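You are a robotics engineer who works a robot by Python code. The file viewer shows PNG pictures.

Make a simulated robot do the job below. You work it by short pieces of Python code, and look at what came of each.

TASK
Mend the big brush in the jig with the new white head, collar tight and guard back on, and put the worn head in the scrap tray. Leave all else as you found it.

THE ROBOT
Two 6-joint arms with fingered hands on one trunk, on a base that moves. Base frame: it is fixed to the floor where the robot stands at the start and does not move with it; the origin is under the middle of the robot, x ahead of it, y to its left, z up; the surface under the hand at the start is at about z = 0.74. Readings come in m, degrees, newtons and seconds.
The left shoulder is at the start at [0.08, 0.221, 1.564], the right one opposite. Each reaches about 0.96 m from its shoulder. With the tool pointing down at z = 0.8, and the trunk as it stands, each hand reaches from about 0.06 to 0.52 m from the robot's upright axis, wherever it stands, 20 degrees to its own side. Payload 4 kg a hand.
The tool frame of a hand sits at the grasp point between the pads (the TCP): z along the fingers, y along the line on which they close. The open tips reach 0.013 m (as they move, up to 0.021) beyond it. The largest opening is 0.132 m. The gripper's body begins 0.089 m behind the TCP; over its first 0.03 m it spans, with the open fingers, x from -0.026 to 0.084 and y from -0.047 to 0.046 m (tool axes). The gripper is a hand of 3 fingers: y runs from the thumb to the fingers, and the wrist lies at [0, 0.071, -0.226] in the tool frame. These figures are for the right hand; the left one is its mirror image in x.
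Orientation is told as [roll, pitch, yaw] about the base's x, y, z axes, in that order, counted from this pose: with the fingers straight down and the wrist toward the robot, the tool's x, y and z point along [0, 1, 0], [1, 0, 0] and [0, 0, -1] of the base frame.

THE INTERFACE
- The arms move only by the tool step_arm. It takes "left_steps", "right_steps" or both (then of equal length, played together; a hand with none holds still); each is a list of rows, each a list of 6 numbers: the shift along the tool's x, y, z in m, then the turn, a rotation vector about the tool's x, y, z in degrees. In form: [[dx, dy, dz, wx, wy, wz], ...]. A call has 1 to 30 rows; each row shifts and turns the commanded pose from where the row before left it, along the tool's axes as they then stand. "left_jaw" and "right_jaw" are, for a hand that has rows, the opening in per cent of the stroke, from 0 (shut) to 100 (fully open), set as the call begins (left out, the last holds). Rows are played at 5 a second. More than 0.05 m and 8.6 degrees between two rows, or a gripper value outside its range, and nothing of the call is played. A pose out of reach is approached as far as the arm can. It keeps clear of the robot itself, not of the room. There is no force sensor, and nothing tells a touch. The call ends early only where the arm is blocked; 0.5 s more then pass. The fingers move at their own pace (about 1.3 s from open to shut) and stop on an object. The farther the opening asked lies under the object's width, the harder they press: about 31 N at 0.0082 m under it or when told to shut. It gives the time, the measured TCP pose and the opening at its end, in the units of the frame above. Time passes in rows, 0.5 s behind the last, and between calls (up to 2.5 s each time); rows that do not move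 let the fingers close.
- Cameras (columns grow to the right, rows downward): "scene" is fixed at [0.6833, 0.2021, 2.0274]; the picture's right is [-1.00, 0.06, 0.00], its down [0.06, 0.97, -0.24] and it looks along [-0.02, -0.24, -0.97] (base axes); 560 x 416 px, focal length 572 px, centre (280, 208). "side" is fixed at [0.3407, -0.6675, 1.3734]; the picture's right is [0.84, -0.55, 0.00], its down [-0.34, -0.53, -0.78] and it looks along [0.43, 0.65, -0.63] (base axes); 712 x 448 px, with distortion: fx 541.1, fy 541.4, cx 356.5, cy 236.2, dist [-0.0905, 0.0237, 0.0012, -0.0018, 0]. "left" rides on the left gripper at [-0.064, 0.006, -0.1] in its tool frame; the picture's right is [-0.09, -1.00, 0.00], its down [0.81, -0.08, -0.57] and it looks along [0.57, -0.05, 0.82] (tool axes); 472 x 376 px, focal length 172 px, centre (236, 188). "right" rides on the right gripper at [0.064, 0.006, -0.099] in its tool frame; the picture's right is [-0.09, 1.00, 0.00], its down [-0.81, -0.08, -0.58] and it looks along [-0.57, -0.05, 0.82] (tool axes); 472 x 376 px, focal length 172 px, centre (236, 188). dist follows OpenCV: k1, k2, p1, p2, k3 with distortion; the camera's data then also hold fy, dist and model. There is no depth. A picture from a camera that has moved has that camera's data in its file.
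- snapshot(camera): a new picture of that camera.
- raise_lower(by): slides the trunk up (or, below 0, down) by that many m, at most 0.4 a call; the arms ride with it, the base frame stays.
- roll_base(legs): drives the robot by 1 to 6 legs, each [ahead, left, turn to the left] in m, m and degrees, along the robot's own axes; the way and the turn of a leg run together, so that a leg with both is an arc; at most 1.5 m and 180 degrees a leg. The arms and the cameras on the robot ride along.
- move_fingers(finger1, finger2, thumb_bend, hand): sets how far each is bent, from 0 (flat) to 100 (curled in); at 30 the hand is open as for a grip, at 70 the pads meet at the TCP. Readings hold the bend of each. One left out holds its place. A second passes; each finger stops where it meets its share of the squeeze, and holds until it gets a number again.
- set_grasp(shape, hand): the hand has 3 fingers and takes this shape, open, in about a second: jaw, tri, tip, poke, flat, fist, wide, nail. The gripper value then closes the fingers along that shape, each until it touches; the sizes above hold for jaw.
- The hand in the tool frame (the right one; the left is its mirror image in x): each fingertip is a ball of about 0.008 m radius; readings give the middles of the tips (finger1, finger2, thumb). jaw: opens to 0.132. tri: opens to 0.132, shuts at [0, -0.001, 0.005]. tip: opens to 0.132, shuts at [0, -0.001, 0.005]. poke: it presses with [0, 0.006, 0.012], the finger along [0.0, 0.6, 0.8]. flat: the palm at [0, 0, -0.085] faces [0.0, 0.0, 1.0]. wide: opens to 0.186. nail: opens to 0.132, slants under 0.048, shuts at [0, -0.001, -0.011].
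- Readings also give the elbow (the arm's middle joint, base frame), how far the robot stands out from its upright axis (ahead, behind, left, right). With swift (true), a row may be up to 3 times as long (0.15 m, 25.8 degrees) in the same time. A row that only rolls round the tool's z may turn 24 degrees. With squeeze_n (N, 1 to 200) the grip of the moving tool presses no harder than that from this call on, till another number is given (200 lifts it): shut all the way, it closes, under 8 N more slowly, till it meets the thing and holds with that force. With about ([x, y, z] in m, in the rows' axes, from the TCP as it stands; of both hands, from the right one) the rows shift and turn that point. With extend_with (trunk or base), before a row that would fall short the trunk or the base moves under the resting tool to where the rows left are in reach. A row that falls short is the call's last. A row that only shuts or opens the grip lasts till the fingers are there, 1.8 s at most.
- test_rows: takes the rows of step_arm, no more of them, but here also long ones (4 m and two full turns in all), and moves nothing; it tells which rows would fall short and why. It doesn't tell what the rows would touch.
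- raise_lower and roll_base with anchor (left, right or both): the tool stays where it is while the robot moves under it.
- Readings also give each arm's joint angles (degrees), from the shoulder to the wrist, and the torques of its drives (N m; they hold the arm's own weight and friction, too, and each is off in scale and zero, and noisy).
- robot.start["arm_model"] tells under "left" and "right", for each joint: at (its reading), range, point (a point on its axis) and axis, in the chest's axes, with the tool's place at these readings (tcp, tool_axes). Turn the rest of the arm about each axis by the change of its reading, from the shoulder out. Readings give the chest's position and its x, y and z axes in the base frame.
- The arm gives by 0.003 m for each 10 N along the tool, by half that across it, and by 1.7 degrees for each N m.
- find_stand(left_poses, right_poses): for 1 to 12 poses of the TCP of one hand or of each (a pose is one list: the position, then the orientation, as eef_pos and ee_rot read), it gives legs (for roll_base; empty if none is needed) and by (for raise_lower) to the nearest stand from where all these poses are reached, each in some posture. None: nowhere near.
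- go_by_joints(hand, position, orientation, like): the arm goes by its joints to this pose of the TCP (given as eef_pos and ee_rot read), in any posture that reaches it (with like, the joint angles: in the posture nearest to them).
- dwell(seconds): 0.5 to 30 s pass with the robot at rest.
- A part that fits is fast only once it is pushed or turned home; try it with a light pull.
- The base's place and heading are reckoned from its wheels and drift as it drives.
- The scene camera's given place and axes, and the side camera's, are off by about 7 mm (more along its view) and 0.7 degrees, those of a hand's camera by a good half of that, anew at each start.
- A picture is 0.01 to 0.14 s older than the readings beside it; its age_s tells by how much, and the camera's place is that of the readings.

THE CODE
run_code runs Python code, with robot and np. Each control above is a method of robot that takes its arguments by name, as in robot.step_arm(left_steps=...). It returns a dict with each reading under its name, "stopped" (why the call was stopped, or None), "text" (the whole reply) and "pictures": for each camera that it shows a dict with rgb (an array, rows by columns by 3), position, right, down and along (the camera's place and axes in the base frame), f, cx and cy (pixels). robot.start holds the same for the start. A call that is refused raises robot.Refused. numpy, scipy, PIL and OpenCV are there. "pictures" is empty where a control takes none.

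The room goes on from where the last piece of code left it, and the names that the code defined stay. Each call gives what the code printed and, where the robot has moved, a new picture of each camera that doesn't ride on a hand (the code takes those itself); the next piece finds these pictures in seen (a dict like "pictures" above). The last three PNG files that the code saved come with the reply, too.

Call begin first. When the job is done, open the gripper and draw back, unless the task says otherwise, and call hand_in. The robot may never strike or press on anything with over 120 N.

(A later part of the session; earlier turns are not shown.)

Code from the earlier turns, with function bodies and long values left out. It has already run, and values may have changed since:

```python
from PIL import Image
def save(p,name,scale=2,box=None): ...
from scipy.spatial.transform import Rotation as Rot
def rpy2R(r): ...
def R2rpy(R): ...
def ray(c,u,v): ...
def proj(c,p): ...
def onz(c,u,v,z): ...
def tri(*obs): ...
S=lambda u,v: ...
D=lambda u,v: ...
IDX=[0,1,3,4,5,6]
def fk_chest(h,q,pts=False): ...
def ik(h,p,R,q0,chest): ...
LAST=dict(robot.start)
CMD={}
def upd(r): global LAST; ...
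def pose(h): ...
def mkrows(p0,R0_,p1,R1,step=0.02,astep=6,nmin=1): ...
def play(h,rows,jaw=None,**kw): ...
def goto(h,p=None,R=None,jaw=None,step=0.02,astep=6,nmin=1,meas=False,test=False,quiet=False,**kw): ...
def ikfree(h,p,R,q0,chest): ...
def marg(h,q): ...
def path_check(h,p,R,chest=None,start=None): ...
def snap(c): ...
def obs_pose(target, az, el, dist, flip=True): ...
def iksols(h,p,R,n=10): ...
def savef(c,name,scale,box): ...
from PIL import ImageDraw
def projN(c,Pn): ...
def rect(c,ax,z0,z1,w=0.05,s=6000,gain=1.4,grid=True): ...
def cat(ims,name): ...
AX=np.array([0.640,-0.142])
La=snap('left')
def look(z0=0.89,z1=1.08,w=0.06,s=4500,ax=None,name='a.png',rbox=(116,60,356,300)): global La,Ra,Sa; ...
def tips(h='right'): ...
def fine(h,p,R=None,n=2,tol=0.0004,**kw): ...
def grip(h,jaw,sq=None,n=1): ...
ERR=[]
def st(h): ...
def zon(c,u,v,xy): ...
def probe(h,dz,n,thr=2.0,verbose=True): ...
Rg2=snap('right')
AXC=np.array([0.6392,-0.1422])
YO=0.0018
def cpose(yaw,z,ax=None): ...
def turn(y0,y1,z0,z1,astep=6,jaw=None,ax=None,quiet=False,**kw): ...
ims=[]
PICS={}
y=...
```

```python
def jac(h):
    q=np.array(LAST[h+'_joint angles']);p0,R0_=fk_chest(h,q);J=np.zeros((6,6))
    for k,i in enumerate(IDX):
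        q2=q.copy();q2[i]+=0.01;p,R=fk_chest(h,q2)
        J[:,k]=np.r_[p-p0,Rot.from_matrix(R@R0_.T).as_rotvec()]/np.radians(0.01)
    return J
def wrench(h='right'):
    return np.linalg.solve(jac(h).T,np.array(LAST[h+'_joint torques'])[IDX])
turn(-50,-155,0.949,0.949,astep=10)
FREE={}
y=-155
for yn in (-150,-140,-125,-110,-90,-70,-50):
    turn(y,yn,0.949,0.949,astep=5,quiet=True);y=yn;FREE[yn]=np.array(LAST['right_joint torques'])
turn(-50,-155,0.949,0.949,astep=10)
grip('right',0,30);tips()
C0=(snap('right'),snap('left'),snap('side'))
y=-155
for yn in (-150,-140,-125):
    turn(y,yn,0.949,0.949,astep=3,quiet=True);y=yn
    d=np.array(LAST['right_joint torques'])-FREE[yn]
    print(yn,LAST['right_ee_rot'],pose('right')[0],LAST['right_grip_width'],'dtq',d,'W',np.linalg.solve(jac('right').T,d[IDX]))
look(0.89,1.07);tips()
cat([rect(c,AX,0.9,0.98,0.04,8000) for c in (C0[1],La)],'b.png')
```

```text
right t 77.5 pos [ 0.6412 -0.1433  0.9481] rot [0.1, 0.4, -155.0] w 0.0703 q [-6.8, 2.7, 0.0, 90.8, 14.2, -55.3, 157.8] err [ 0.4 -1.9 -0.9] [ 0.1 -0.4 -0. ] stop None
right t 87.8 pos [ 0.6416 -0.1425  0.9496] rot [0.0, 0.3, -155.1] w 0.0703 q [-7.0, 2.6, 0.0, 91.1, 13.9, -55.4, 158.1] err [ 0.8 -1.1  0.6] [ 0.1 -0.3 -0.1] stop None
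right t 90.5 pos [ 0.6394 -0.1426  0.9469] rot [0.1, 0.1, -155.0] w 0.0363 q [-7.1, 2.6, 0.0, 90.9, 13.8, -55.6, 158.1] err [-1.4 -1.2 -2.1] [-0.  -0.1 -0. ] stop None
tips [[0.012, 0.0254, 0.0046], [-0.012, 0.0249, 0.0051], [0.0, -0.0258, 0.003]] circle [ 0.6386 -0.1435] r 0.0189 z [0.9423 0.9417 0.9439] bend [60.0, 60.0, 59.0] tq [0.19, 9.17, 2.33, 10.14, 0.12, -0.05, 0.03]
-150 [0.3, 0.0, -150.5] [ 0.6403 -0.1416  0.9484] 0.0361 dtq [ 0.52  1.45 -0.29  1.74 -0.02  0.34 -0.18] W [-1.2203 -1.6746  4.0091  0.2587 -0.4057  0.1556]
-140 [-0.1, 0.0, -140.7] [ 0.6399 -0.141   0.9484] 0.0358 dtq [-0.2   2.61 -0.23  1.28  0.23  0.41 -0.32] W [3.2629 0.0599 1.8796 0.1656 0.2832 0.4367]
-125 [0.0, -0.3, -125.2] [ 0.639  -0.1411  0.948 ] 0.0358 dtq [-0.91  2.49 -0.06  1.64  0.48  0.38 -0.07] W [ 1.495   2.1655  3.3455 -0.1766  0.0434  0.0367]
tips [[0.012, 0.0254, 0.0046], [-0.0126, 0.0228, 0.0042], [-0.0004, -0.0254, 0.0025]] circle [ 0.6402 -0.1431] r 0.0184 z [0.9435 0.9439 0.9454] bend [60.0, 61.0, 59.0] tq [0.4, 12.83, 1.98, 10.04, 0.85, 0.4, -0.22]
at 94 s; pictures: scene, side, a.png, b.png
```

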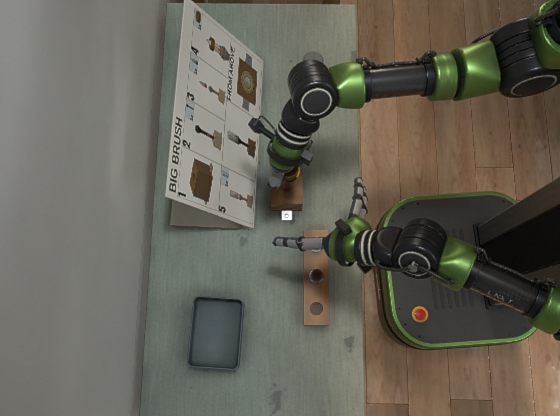

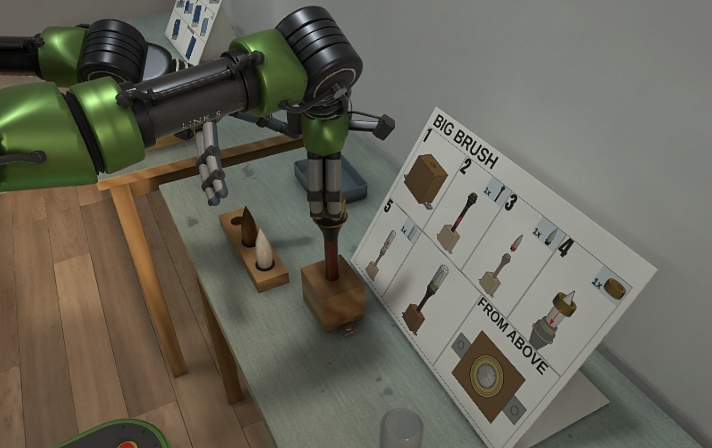

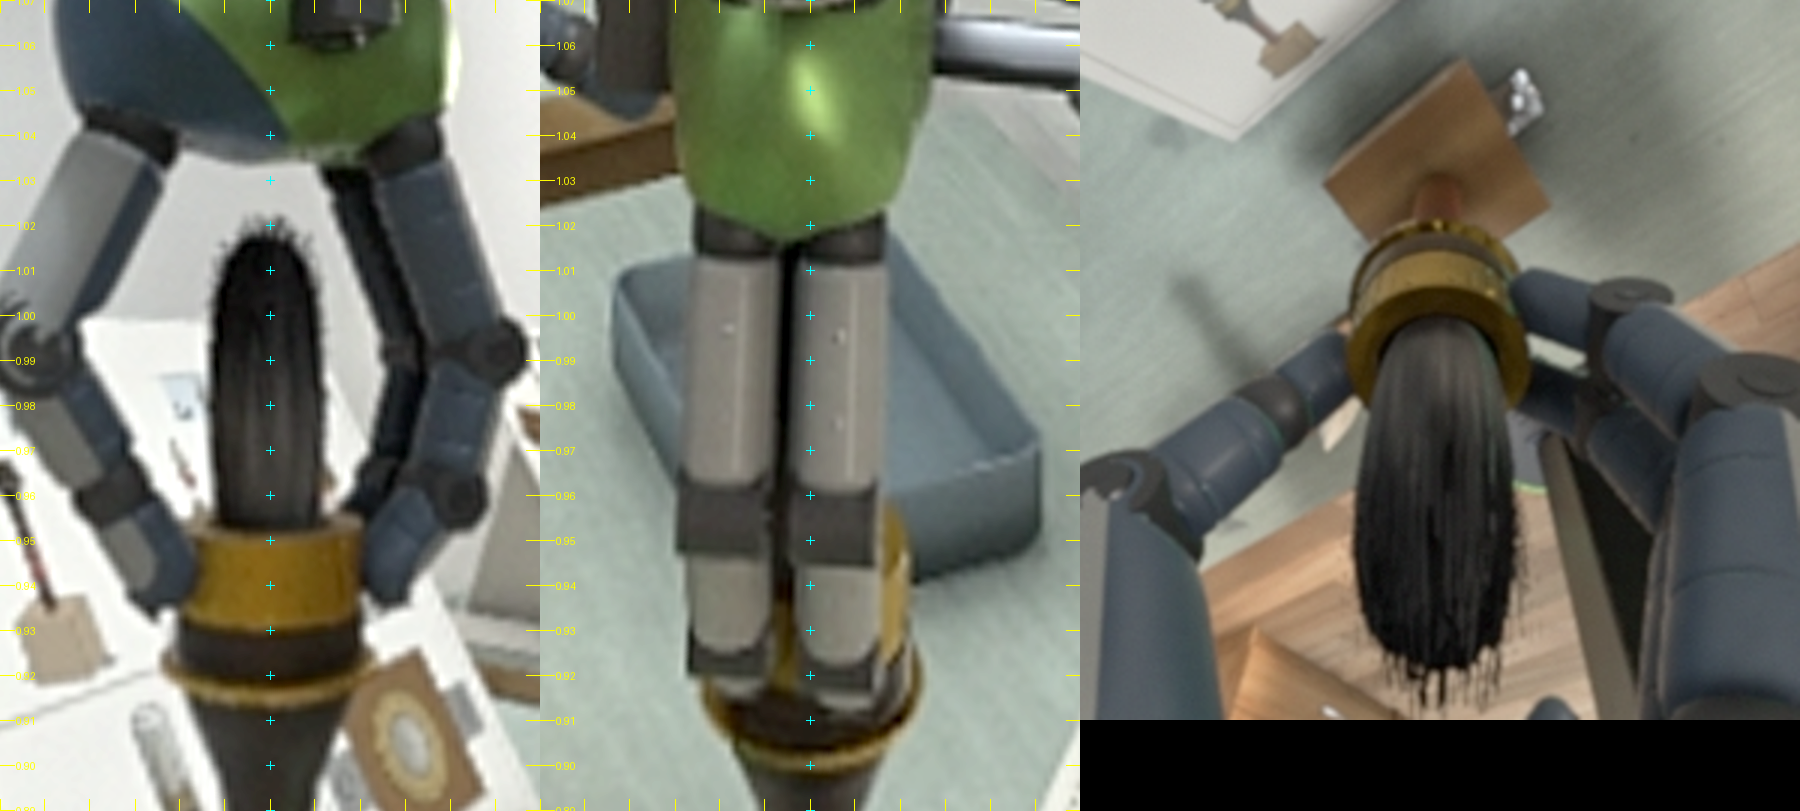

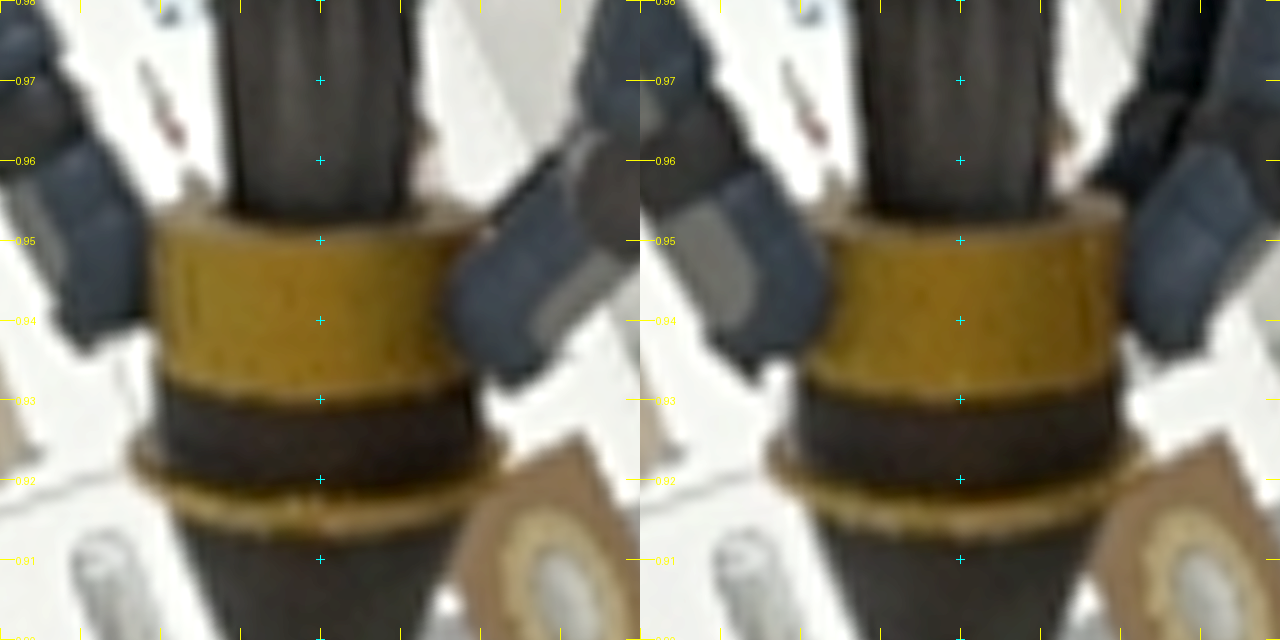

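```python
def dW(yn):
    d=np.array(LAST['right_joint torques'])-FREE[yn]
    print(yn,LAST['right_ee_rot'],pose('right')[0],LAST['right_grip_width'],'dtq',d,'W',np.round(np.linalg.solve(jac('right').T,d[IDX]),2))
for yn in (-110,-90,-70,-50):
    turn(y,yn,0.949,0.949,astep=5,quiet=True);y=yn;dW(yn)
tips()
grip('right',42)
turn(-50,-155,0.949,0.949,astep=10)
LFIX={k:v for k,v in C0[1].items() if k!='rgb'}
def Lfix():
    c=snap('left');c2=dict(LFIX);c2['rgb']=c['rgb'];return c2
H=[C0[1],Lfix()]
cat([rect(c,AX,0.9,1.04,0.035,7000) for c in H],'b.png')
```

```text
-110 [0.2, -0.2, -110.2] [ 0.6386 -0.1412  0.9479] 0.0358 dtq [-0.56  1.96 -0.14  1.11  0.64  0.54 -0.13] W [ 1.93  1.55  1.37  0.23 -0.1   0.  ]
-90 [0.2, -0.3, -90.0] [ 0.6375 -0.1415  0.9476] 0.0358 dtq [-2.07  1.37  0.05  0.99  0.59  0.36 -0.12] W [ 0.37  4.82  1.81 -0.61 -0.25 -0.11]
-70 [0.1, -0.2, -70.1] [ 0.6386 -0.1423  0.9478] 0.0358 dtq [-1.21  1.79 -0.07  1.08  0.89  0.48 -0.25] W [ 1.24  3.05  1.77  0.1  -0.16 -0.09]
-50 [0.3, -0.2, -50.2] [ 0.6384 -0.1428  0.9479] 0.0358 dtq [-2.77  1.84  0.33  0.63  1.3   0.34 -0.49] W [ 3.    6.09  0.52 -0.1   0.42  0.23]
tips [[0.012, 0.0254, 0.0046], [-0.0124, 0.0241, 0.0038], [0.0002, -0.0235, 0.0028]] circle [ 0.6406 -0.1438] r 0.0177 z [0.9435 0.9441 0.945 ] bend [60.0, 61.0, 59.0] tq [-2.38, 15.81, 2.25, 8.47, 1.57, -0.12, -0.61]
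right t 100.1 pos [ 0.6371 -0.1407  0.9493] rot [0.3, -0.1, -50.1] w 0.0552 q [-3.0, 19.4, 0.0, 68.9, 33.4, -111.0, 58.9] err [-0.9  0.1  0.3] [ 0.1 -0.3 -0.1] stop None
right t 102.9 pos [ 0.6399 -0.1396  0.9494] rot [0.0, 0.4, -155.1] w 0.0555 q [-7.3, 2.4, 0.0, 91.2, 13.8, -55.4, 158.4] err [-0.9  1.8  0.4] [ 0.2 -0.4 -0.1] stop None
at 103 s; pictures: scene, side, b.png
```

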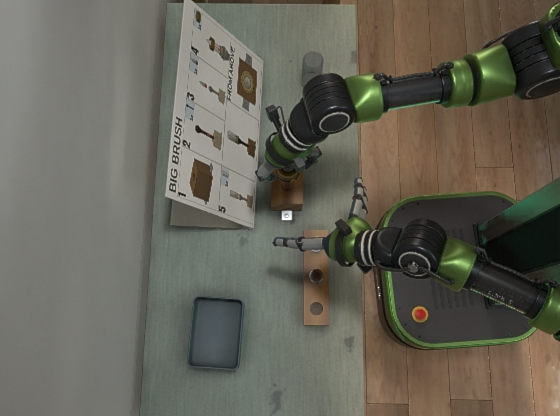

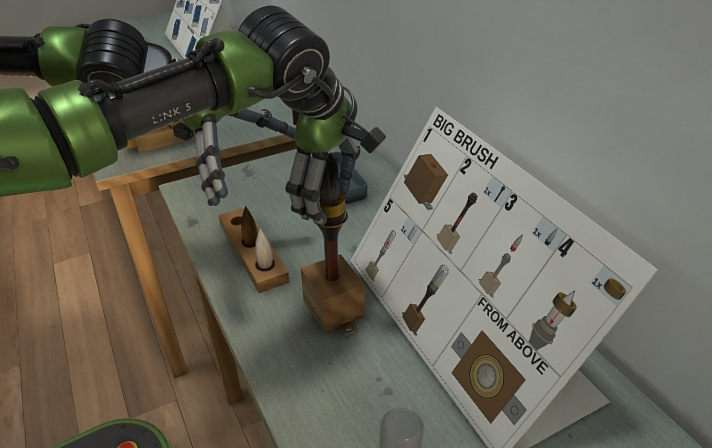

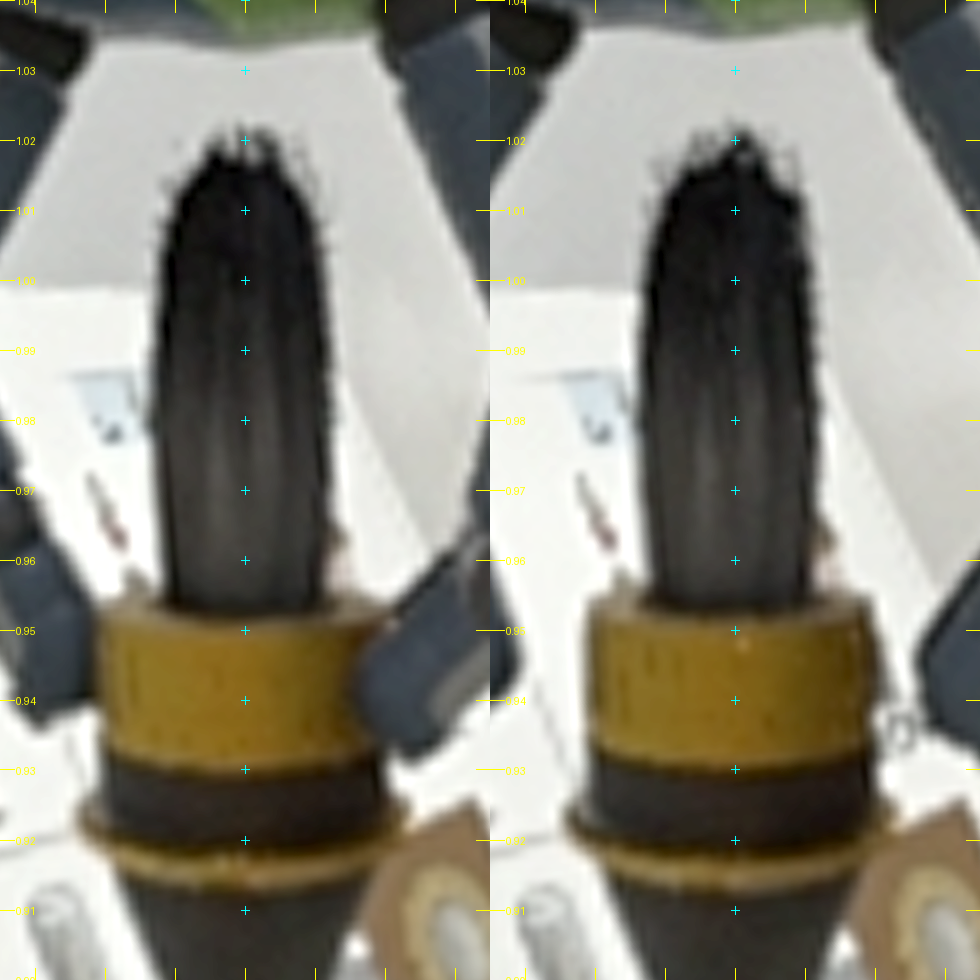

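```python
AXC=np.array([0.6389,-0.1426])
def prof(c,z0=0.905,z1=0.975,w=0.007):
    im=np.asarray(rect(c,AX,z0,z1,w,10000,gain=1.0,grid=False)).astype(float)
    return z1-np.arange(im.shape[0])/10000,im.mean(1)
def edges(c):
    z,p=prof(c);g=p[:,0]-p[:,2]
    thr=0.5*(np.percentile(g,90)+np.percentile(g,20));s=g>thr
    i=np.where(s[1:]!=s[:-1])[0]
    return np.round(z[i]*1000,1)
print([edges(c) for c in H])
TOT=105
def unscrew(z,sq=15,pull=0.002):
    global TOT
    grip('right',0,sq)
    turn(-155,-50,z,z+0.0005,astep=6,quiet=True);dW(-50);TOT+=105
    goto('right',CMD['right'][0]+[0,0,pull],quiet=True);dW(-50)
    c=Lfix();print('pulled',edges(c))
    goto('right',CMD['right'][0]-[0,0,pull],quiet=True)
    grip('right',42)
    turn(-50,-155,z+0.0005,z+0.0005,astep=10,quiet=True)
    c=Lfix();H.append(c);print('TOT',TOT,edges(c))
unscrew(0.949)
unscrew(0.9495)
cat([rect(c,AX,0.9,1.04,0.03,7000) for c in H],'b.png')
```

```text
[array([950.4, 929.7, 918.2, 913.8]), array([951. , 929.7, 917.9, 914. ])]
right t 104.3 pos [ 0.641  -0.1397  0.9484] rot [-0.1, 0.3, -154.9] w 0.0352 q [-7.2, 2.5, 0.0, 91.1, 13.9, -55.3, 158.2] err [ 0.2  1.7 -0.6] [ 0.2 -0.2  0.1] stop None
-50 [0.3, 0.1, -50.3] [ 0.6361 -0.1419  0.9508] 0.035 dtq [-2.25  1.34  0.15  0.29  1.34  0.36 -0.47] W [ 3.05  5.14 -0.46  0.21  0.48  0.15]
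-50 [0.3, 0.1, -50.3] [ 0.6359 -0.1419  0.9511] 0.035 dtq [-2.68  0.5   0.19  0.94  1.54 -0.02 -0.28] W [-3.33  5.74  3.7   0.02 -0.66 -0.21]
pulled [935.  934.9 934.8 929.3 920.8 911.1]
right t 110.4 pos [ 0.6342 -0.1404  0.9485] rot [0.0, -0.2, -50.2] w 0.0549 q [-3.0, 19.2, 0.0, 69.2, 33.3, -111.2, 59.1] err [-3.5  0.8 -1. ] [-0.2 -0.1 -0.2] stop None
TOT 210 [951.5 930.2 917.9 913.9]
right t 115.2 pos [ 0.6389 -0.141   0.9476] rot [0.1, 0.4, -155.0] w 0.0335 q [-7.2, 2.3, 0.0, 91.2, 13.8, -55.2, 158.2] err [-1.6  0.8 -1.9] [ 0.1 -0.4 -0. ] stop None
-50 [0.1, 0.1, -50.5] [ 0.6366 -0.1418  0.9489] 0.034 dtq [-3.04 -1.75  0.08  0.08  1.55 -0.46 -0.21] W [-7.02  5.93  2.88  0.02 -1.05 -0.22]
-50 [0.3, -0.1, -50.3] [ 0.6367 -0.1418  0.9492] 0.0338 dtq [-2.5   0.52 -0.02  1.42  1.86 -0.56 -0.19] W [-6.26  5.03  7.18  0.29 -0.88 -0.29]
pulled [931.8 931.7 931.4 931.1 931.  930.9 920.7 911. ]
right t 121.4 pos [ 0.6366 -0.1406  0.9493] rot [0.2, 0.1, -50.3] w 0.0555 q [-2.8, 19.3, 0.0, 69.0, 33.7, -111.1, 59.1] err [-1.1  0.6 -0.7] [ 0.2 -0.1 -0.3] stop None
TOT 315 [952.3 930.7 918.2 913.8]
at 124 s; pictures: scene, side, b.png
```

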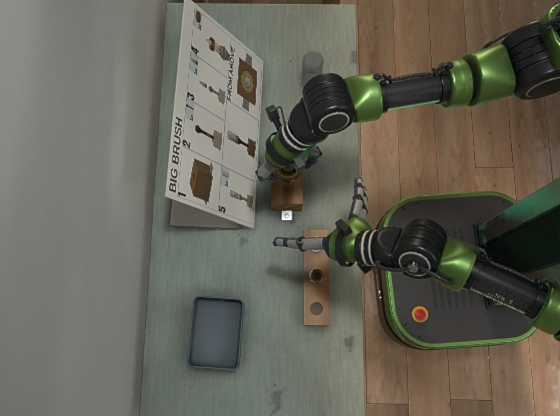

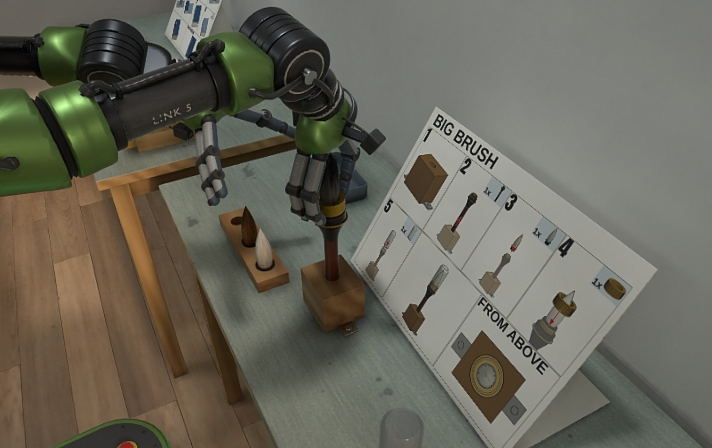

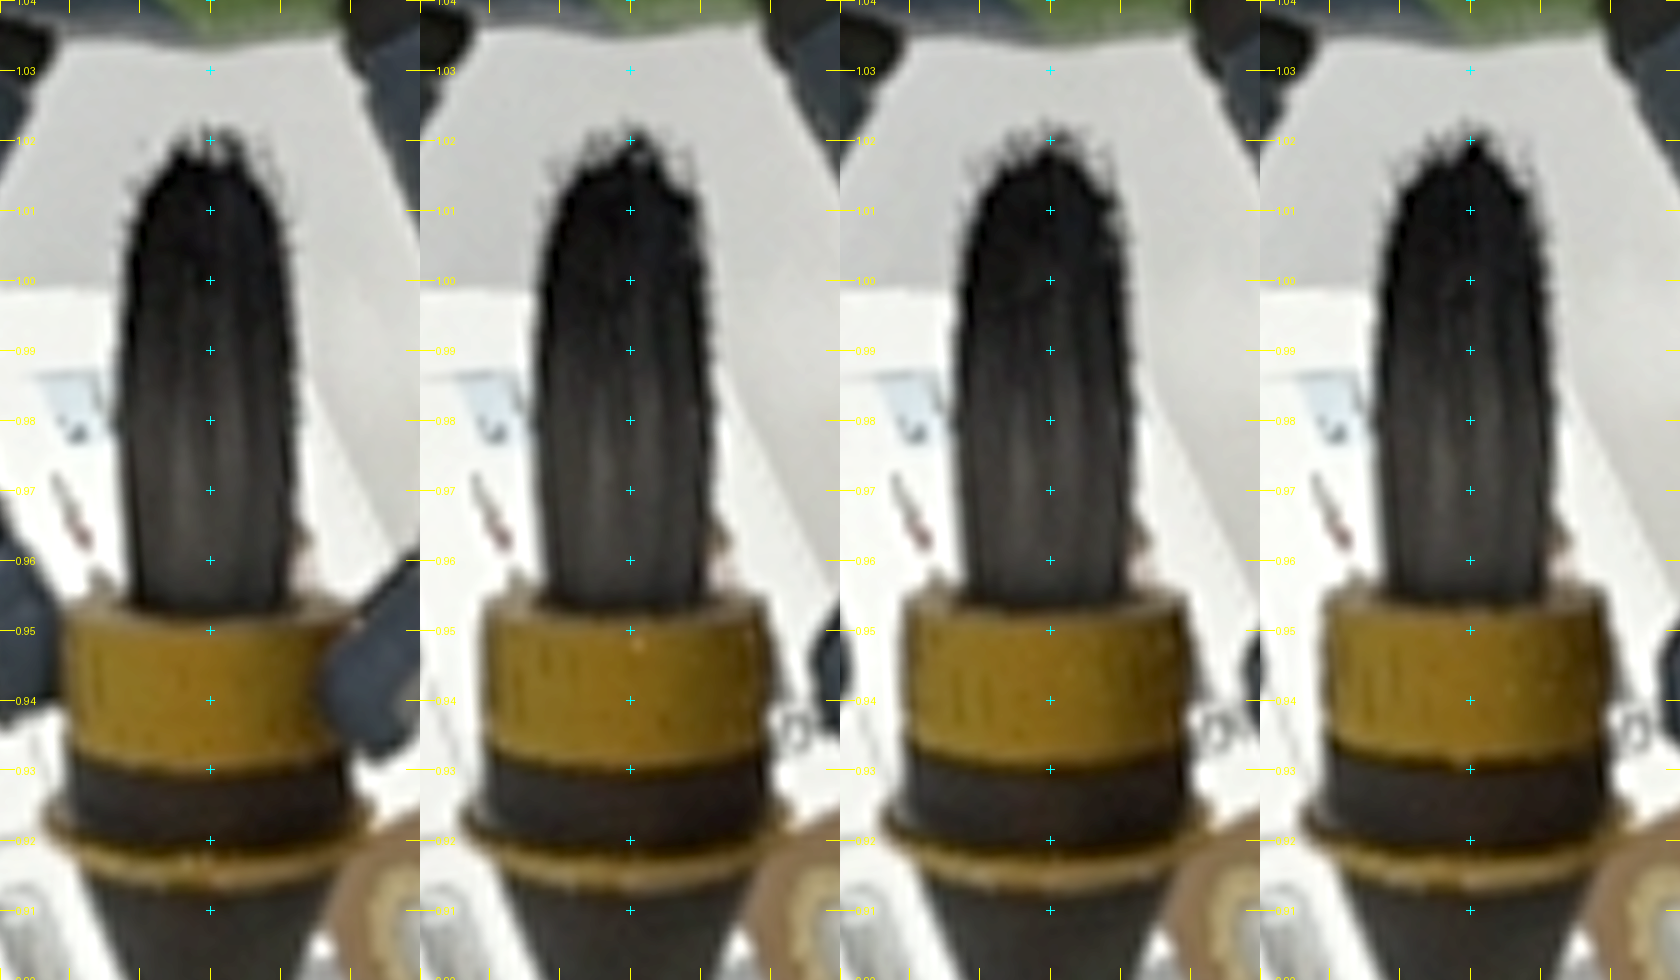

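```python
def stroke(z,sq=20,pull=0.003):
    global TOT
    grip('right',0,sq);tips()
    goto('right',CMD['right'][0]+[0,0,pull],quiet=True)
    c=Lfix();e=edges(c);print('pulled',e,LAST['right_joint torques']);PUL.append(c)
    if e[0]-edges(H[-1])[0]>1.2: print('LIFTS');return True
    goto('right',CMD['right'][0]-[0,0,pull],quiet=True)
    turn(-155,-50,z,z+0.0006,astep=6,quiet=True);dW(-50);TOT+=105
    grip('right',42)
    turn(-50,-155,z+0.0006,z+0.0006,astep=10,quiet=True)
    c=Lfix();H.append(c);print('TOT',TOT,edges(c));return False
PUL=[]
for i in range(2):
    if stroke(CMD['right'][0][2]): break
cat([rect(c,AX,0.9,1.0,0.04,6000) for c in PUL+H[-2:]],'b.png')
```

```text
right t 125.7 pos [ 0.6389 -0.1406  0.9471] rot [-0.2, 0.1, -155.4] w 0.0357 q [-7.2, 2.5, 0.0, 90.9, 13.6, -55.4, 158.9] err [-1.6  1.2 -2.9] [ 0.2 -0.  -0.4] stop None
tips [[0.0121, 0.0256, 0.0053], [-0.0128, 0.0225, 0.0053], [0.0008, -0.0258, 0.0026]] circle [ 0.6393 -0.1432] r 0.0186 z [0.9417 0.9418 0.9445] bend [60.0, 61.0, 59.0] tq [0.24, 9.51, 1.88, 9.75, 0.04, 0.45, -0.09]
pulled [952.3 930.6 918.2 913.8] [-0.41, 10.43, 2.11, 11.46, 0.51, 0.66, 0.03]
-50 [0.4, -0.3, -50.7] [ 0.6374 -0.1425  0.9483] 0.035 dtq [-3.39 -1.21  0.14  0.48  1.61 -0.06 -0.39] W [-6.56  6.8   2.7  -0.09 -1.36 -0.24]
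right t 132.4 pos [ 0.6358 -0.1399  0.9478] rot [0.1, -0.1, -50.6] w 0.0552 q [-3.0, 19.2, 0.0, 69.2, 33.6, -110.8, 59.4] err [-1.9  1.3 -2.8] [-0.  -0.1 -0.6] stop None
TOT 420 [952.8 931.2 918.  914.1]
right t 136.5 pos [ 0.6386 -0.14    0.9478] rot [-0.2, 0.4, -155.2] w 0.0333 q [-7.4, 2.3, 0.0, 91.1, 13.7, -55.1, 158.7] err [-1.9  1.8 -2.8] [ 0.3 -0.3 -0.2] stop None
tips [[0.0128, 0.0259, 0.005], [-0.0119, 0.0231, 0.005], [-0.0001, -0.0249, 0.0042]] circle [ 0.6387 -0.1433] r 0.0184 z [0.9426 0.9427 0.9438] bend [59.0, 61.0, 60.0] tq [0.7, 9.45, 2.03, 9.24, -0.15, 0.45, -0.13]
pulled [953.1 931.4 918.3 914.3] [1.06, 12.33, 2.36, 12.16, -0.14, 0.63, -0.2]
-50 [0.1, 0.0, -50.7] [ 0.6357 -0.1418  0.9483] 0.0346 dtq [-4.44  3.5   0.13  1.65  2.68  1.   -0.99] W [ 4.13 10.29  1.7   0.29  0.14  0.08]
right t 143.7 pos [ 0.6362 -0.138   0.9488] rot [0.2, 0.2, -50.5] w 0.0557 q [-3.1, 19.5, 0.0, 68.8, 33.9, -110.9, 59.5] err [-1.5  3.2 -2.4] [ 0.3 -0.  -0.5] stop None
TOT 525 [953.5 931.6 918.1 913.9]
at 147 s; pictures: scene, side, b.png
```

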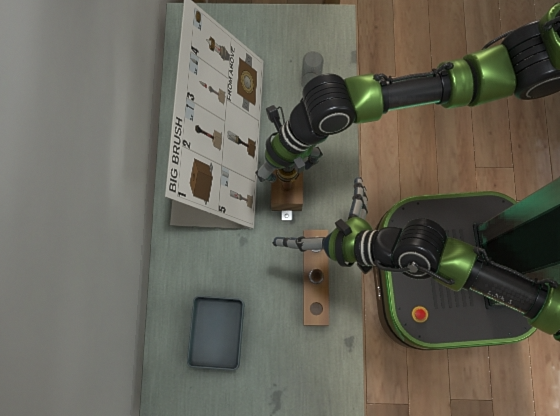

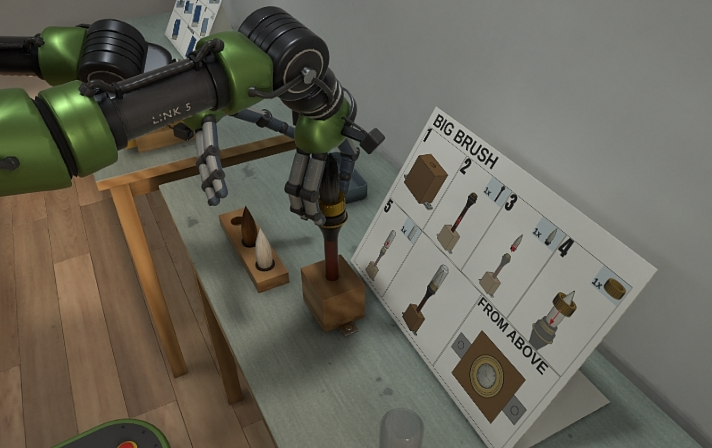

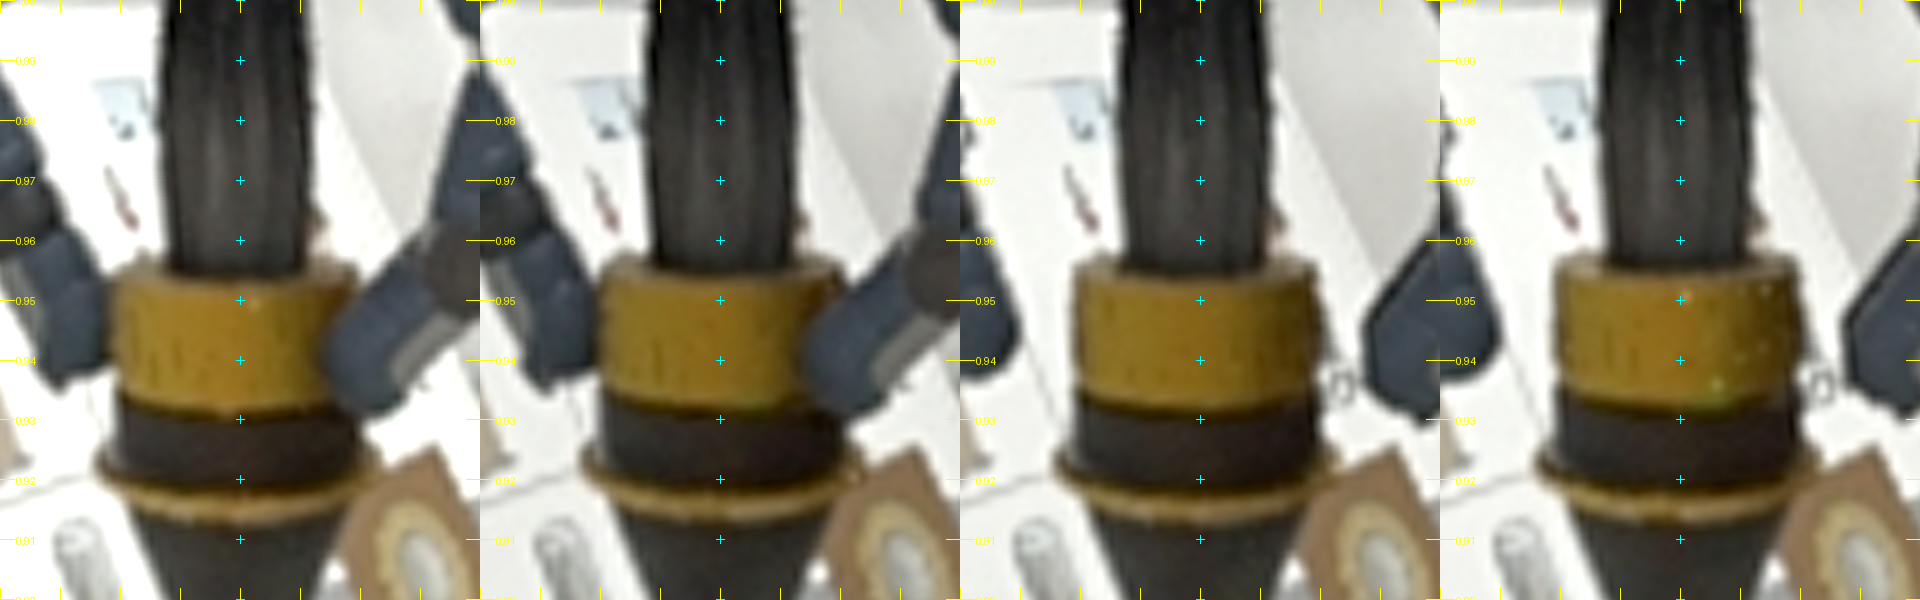

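```python
def sync(g=0.4,h='right'):
    pm,Rm=pose(h);p,R=CMD[h]
    CMD[h]=(p+g*(pm-p),Rot.from_rotvec(g*Rot.from_matrix(Rm@R.T).as_rotvec()).as_matrix()@R)
CMD['right']=(CMD['right'][0]+np.array([-1.7,1.9,-2.7])/1000,CMD['right'][1])
AXC=np.array([0.640,-0.1430])
ZC=0.9515
def stroke(sq=20,pull=0.003):
    global TOT,ZC
    goto('right',*cpose(-155,ZC))
    grip('right',0,sq);tips()
    goto('right',CMD['right'][0]+[0,0,pull],quiet=True)
    c=Lfix();e=edges(c);print('pulled',e,LAST['right_joint torques']);PUL.append(c)
    if e[0]-edges(H[-1])[0]>1.2: print('LIFTS');return True
    goto('right',CMD['right'][0]-[0,0,pull],quiet=True)
    turn(-155,-50,ZC,ZC+0.0006,astep=6,quiet=True);dW(-50);TOT+=105;ZC+=0.0006
    grip('right',42);sync(0.4)
    turn(-50,-155,ZC,ZC,astep=10);sync(0.4)
    c=Lfix();H.append(c);print('TOT',TOT,edges(c));return False
PUL=[]
for i in range(2):
    if stroke(): break
cat([rect(c,AX,0.9,1.0,0.04,6000) for c in PUL+H[-2:]],'b.png')
```

```text
right t 147.1 pos [ 0.6411 -0.1417  0.9508] rot [-0.2, 0.0, -155.3] w 0.055 q [-7.0, 2.8, 0.0, 91.2, 13.8, -56.1, 158.6] err [-0.5  0.5 -0.7] [ 0.2  0.1 -0.3] stop None
right t 148.8 pos [ 0.642  -0.1411  0.95  ] rot [-0.2, -0.2, -155.3] w 0.0343 q [-7.0, 2.9, 0.0, 91.1, 13.7, -56.1, 158.7] err [ 0.4  1.1 -1.5] [ 0.1  0.3 -0.3] stop None
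tips [[0.0116, 0.0255, 0.0052], [-0.0127, 0.0258, 0.0052], [-0.0003, -0.0236, 0.0034]] circle [ 0.6393 -0.1414] r 0.0181 z [0.9448 0.9449 0.9465] bend [59.0, 59.0, 60.0] tq [0.76, 10.1, 1.96, 9.49, 0.09, 0.36, -0.12]
pulled [953.7 931.8 918.5 914. ] [1.1, 11.14, 1.85, 11.99, 0.06, 0.49, -0.11]
-50 [0.3, 0.1, -50.7] [ 0.6388 -0.141   0.9518] 0.0343 dtq [ 1.23  3.91  0.29  2.07  0.06  0.75 -0.35] W [ 4.   -2.01  3.15  0.37 -0.05  0.01]
right t 155.2 pos [ 0.6396 -0.1412  0.9527] rot [0.2, 0.0, -50.8] w 0.0549 q [-2.7, 19.6, 0.0, 69.2, 33.8, -111.3, 59.6] err [0.8 0.4 0.6] [ 0.1 -0.2 -0.8] stop None
right t 158.1 pos [ 0.6415 -0.1414  0.9505] rot [-0.3, 0.3, -155.3] w 0.0555 q [-7.1, 2.8, 0.0, 91.1, 13.8, -55.7, 158.6] err [-0.1  0.8 -1.6] [ 0.4 -0.1 -0.3] stop None
TOT 630 [954.2 931.7 918.2 913.9]
right t 158.5 pos [ 0.6413 -0.1415  0.9509] rot [0.1, 0.1, -155.2] w 0.0555 q [-7.3, 2.9, 0.0, 91.1, 13.2, -55.9, 158.8] err [-0.3  0.7 -1.2] [-0.  -0.1 -0.2] stop None
right t 160.1 pos [ 0.641  -0.1416  0.9507] rot [0.3, -0.1, -155.3] w 0.0355 q [-7.3, 2.9, 0.0, 91.2, 13.1, -56.0, 158.8] err [-0.6  0.6 -1.4] [-0.3 -0.  -0.3] stop None
tips [[0.0117, 0.0272, 0.0045], [-0.0126, 0.0263, 0.0044], [0.0005, -0.0242, 0.0032]] circle [ 0.6387 -0.1432] r 0.0189 z [0.9463 0.9463 0.9475] bend [59.0, 59.0, 60.0] tq [0.88, 10.32, 2.13, 9.77, 0.06, 0.39, -0.16]
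pulled [954.3 932.3 918.3 914.1] [0.83, 11.34, 2.19, 11.97, -0.01, 0.63, -0.11]
-50 [0.0, -0.2, -50.5] [ 0.6383 -0.1409  0.9506] 0.0356 dtq [ 0.49  3.91  0.03  2.77  0.02  1.04 -0.37] W [ 1.07 -0.43  4.81 -0.09 -1.05 -0.21]
right t 166.4 pos [ 0.6399 -0.1408  0.9528] rot [0.0, -0.5, -50.3] w 0.0554 q [-3.0, 19.8, 0.0, 69.1, 33.4, -111.4, 59.4] err [1.1 0.8 0.1] [-0.4 -0.3 -0.3] stop None
right t 169.1 pos [ 0.6413 -0.1415  0.9513] rot [-0.3, -0.2, -155.3] w 0.0554 q [-7.0, 2.9, 0.0, 91.2, 13.8, -56.3, 158.6] err [-0.3  0.7 -1.4] [ 0.2  0.3 -0.3] stop None
TOT 735 [954.7 932.  918.4 913.8]
at 169 s; pictures: scene, side, b.png
```

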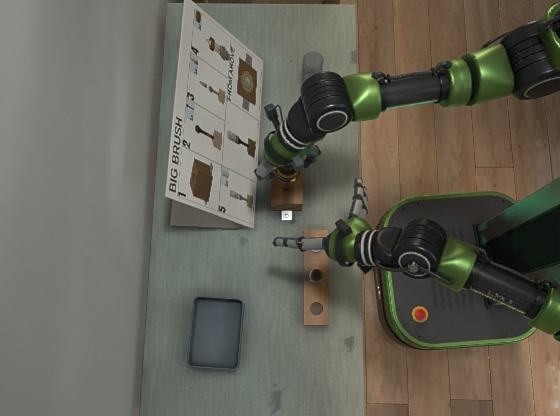

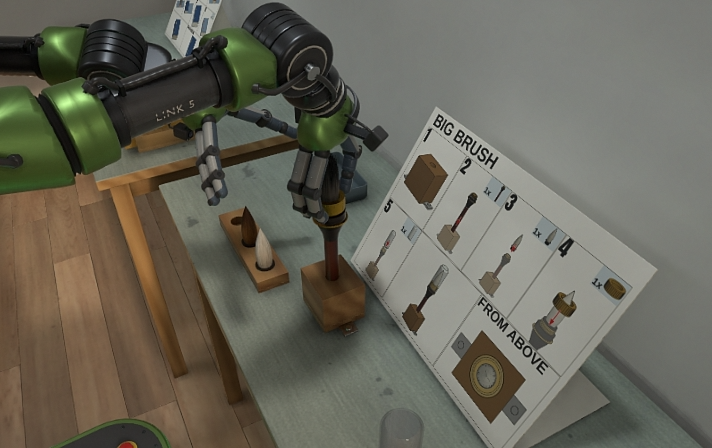

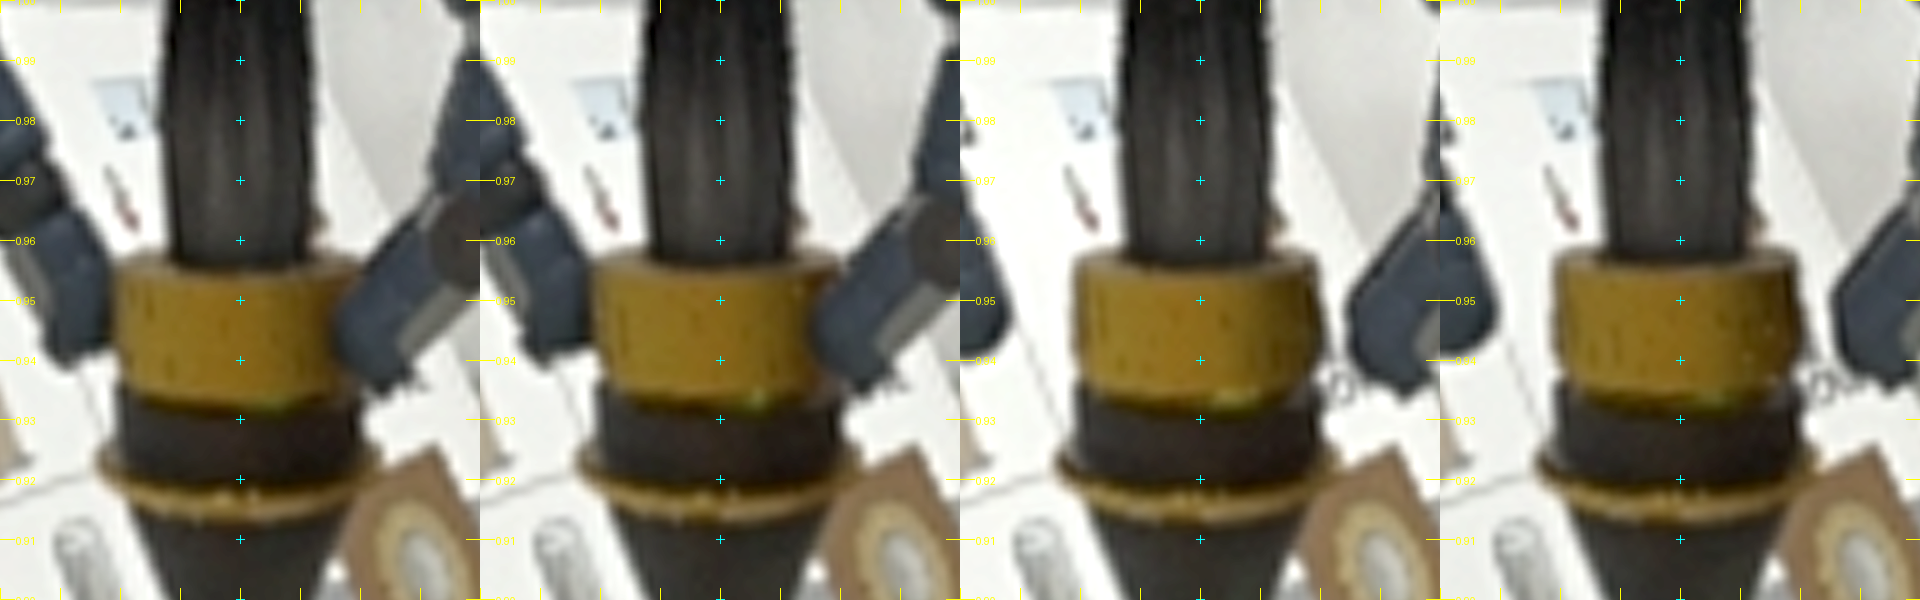

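```python
AXC=np.array([0.6395,-0.1432])
PUL=[]
for i in range(3):
    if stroke(): break
cat([rect(c,AX,0.9,1.0,0.04,6000) for c in PUL+H[-1:]],'b.png')
```

```text
right t 169.7 pos [ 0.6413 -0.1427  0.9532] rot [-0.2, -0.2, -155.3] w 0.0554 q [-7.0, 2.8, 0.0, 91.6, 13.7, -56.5, 158.7] err [ 0.2 -0.3  0.5] [ 0.1  0.3 -0.3] stop None
right t 171.1 pos [ 0.6418 -0.1426  0.9529] rot [-0.2, -0.2, -155.3] w 0.0354 q [-7.0, 2.8, 0.0, 91.5, 13.7, -56.5, 158.8] err [ 0.7 -0.2  0.2] [ 0.1  0.3 -0.3] stop None
tips [[0.0116, 0.0254, 0.0051], [-0.0127, 0.026, 0.0053], [0.0, -0.0231, 0.0035]] circle [ 0.6388 -0.1427] r 0.0179 z [0.9478 0.9477 0.9493] bend [59.0, 59.0, 60.0] tq [0.4, 9.24, 1.99, 8.89, -0.04, 0.17, -0.08]
pulled [954.8 932.2 918.7 913.8] [0.28, 9.21, 1.89, 10.72, 0.09, 0.1, -0.04]
-50 [-0.1, -0.2, -50.1] [ 0.6376 -0.1409  0.9537] 0.035 dtq [-0.06 -2.16  0.2  -1.74 -0.03  0.04 -0.07] W [ 1.4   0.09 -5.52  0.25  0.48  0.13]
right t 178.2 pos [ 0.6371 -0.1416  0.9508] rot [-0.2, -0.2, -50.1] w 0.0552 q [-3.0, 19.7, 0.0, 69.0, 33.3, -111.5, 59.4] err [-1.2  0.2 -2.5] [-0.3  0.  -0.1] stop None
right t 181.0 pos [ 0.6419 -0.142   0.952 ] rot [-0.3, 0.0, -155.2] w 0.0553 q [-6.9, 2.7, 0.0, 91.5, 13.9, -56.1, 158.5] err [ 0.8  0.4 -1.3] [ 0.3  0.1 -0.2] stop None
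TOT 840 [955.4 932.  918.3 913.5]
right t 181.2 pos [ 0.6422 -0.1421  0.952 ] rot [-0.3, 0.0, -155.2] w 0.0553 q [-6.9, 2.7, 0.0, 91.5, 13.8, -56.2, 158.6] err [ 1.1  0.3 -1.3] [ 0.3  0.1 -0.2] stop None
right t 183.4 pos [ 0.6422 -0.1421  0.952 ] rot [0.1, -0.4, -155.2] w 0.035 q [-7.2, 2.9, 0.0, 91.4, 13.2, -56.5, 158.8] err [ 1.1  0.3 -1.3] [-0.3  0.3 -0.2] stop None
tips [[0.0115, 0.0247, 0.0047], [-0.012, 0.0245, 0.0048], [-0.0001, -0.0247, 0.0034]] circle [ 0.6409 -0.1426] r 0.0181 z [0.9475 0.9474 0.9484] bend [60.0, 60.0, 60.0] tq [0.94, 10.18, 1.89, 10.1, -0.05, 0.3, -0.06]
pulled [955.6 932.2 918.6 913.8] [-0.3, 12.94, 2.07, 13.48, 0.41, 0.86, 0.01]
-50 [-0.3, -0.1, -50.3] [ 0.6377 -0.1426  0.953 ] 0.0341 dtq [-0.4   0.17  0.17  0.56  0.27 -0.66  0.12] W [-3.09  0.31  4.02 -0.05 -0.18  0.01]
right t 189.6 pos [ 0.6374 -0.1409  0.9548] rot [-0.4, 0.0, -50.2] w 0.0545 q [-2.9, 19.7, 0.0, 69.5, 33.6, -112.1, 59.9] err [-0.9  0.9  0.9] [-0.3  0.3 -0.2] stop None
right t 192.3 pos [ 0.6411 -0.1404  0.9544] rot [0.0, 0.2, -155.1] w 0.055 q [-7.1, 2.6, 0.0, 91.8, 13.8, -56.3, 158.5] err [-0.   2.   0.5] [ 0.1 -0.2 -0.1] stop None
TOT 945 [955.9 931.9 918.1 914. ]
right t 192.9 pos [ 0.6415 -0.1414  0.9524] rot [0.1, 0.3, -154.9] w 0.055 q [-7.0, 2.6, 0.0, 91.7, 13.9, -56.2, 158.1] err [ 0.4  1.  -1.5] [ 0.  -0.3  0.1] stop None
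right t 194.3 pos [ 0.6414 -0.1428  0.9524] rot [0.0, 0.2, -155.0] w 0.0344 q [-7.0, 2.6, 0.0, 91.7, 13.9, -56.2, 158.2] err [ 0.3 -0.4 -1.5] [ 0.1 -0.2 -0. ] stop None
tips [[0.0126, 0.0246, 0.0054], [-0.0129, 0.0252, 0.0055], [0.0, -0.0254, 0.004]] circle [ 0.6399 -0.1427] r 0.0188 z [0.9469 0.9468 0.9485] bend [60.0, 59.0, 60.0] tq [0.37, 9.83, 2.18, 9.26, -0.05, 0.29, -0.1]
pulled [956.1 932.1 918.7 913.9] [0.63, 11.86, 2.13, 11.91, 0.03, 0.56, -0.12]
-50 [0.0, -0.1, -50.3] [ 0.6379 -0.1412  0.9528] 0.0345 dtq [ 0.15  1.6   0.22  0.84 -0.05  0.12 -0.09] W [ 1.39 -0.29  1.81 -0.07  0.07  0.09]
right t 200.7 pos [ 0.6381 -0.1413  0.9531] rot [0.0, -0.1, -50.3] w 0.0548 q [-2.9, 19.7, 0.0, 69.4, 33.6, -111.8, 59.5] err [-0.2  0.5 -1.4] [-0.1 -0.1 -0.3] stop None
right t 203.6 pos [ 0.6412 -0.1419  0.9551] rot [0.0, 0.3, -154.8] w 0.055 q [-7.0, 2.7, 0.0, 92.0, 13.9, -56.5, 158.2] err [0.1 0.5 0.6] [ 0.1 -0.3  0.2] stop None
TOT 1050 [956.6 931.5 918.5 913.5]
at 204 s; pictures: scene, side, b.png
```

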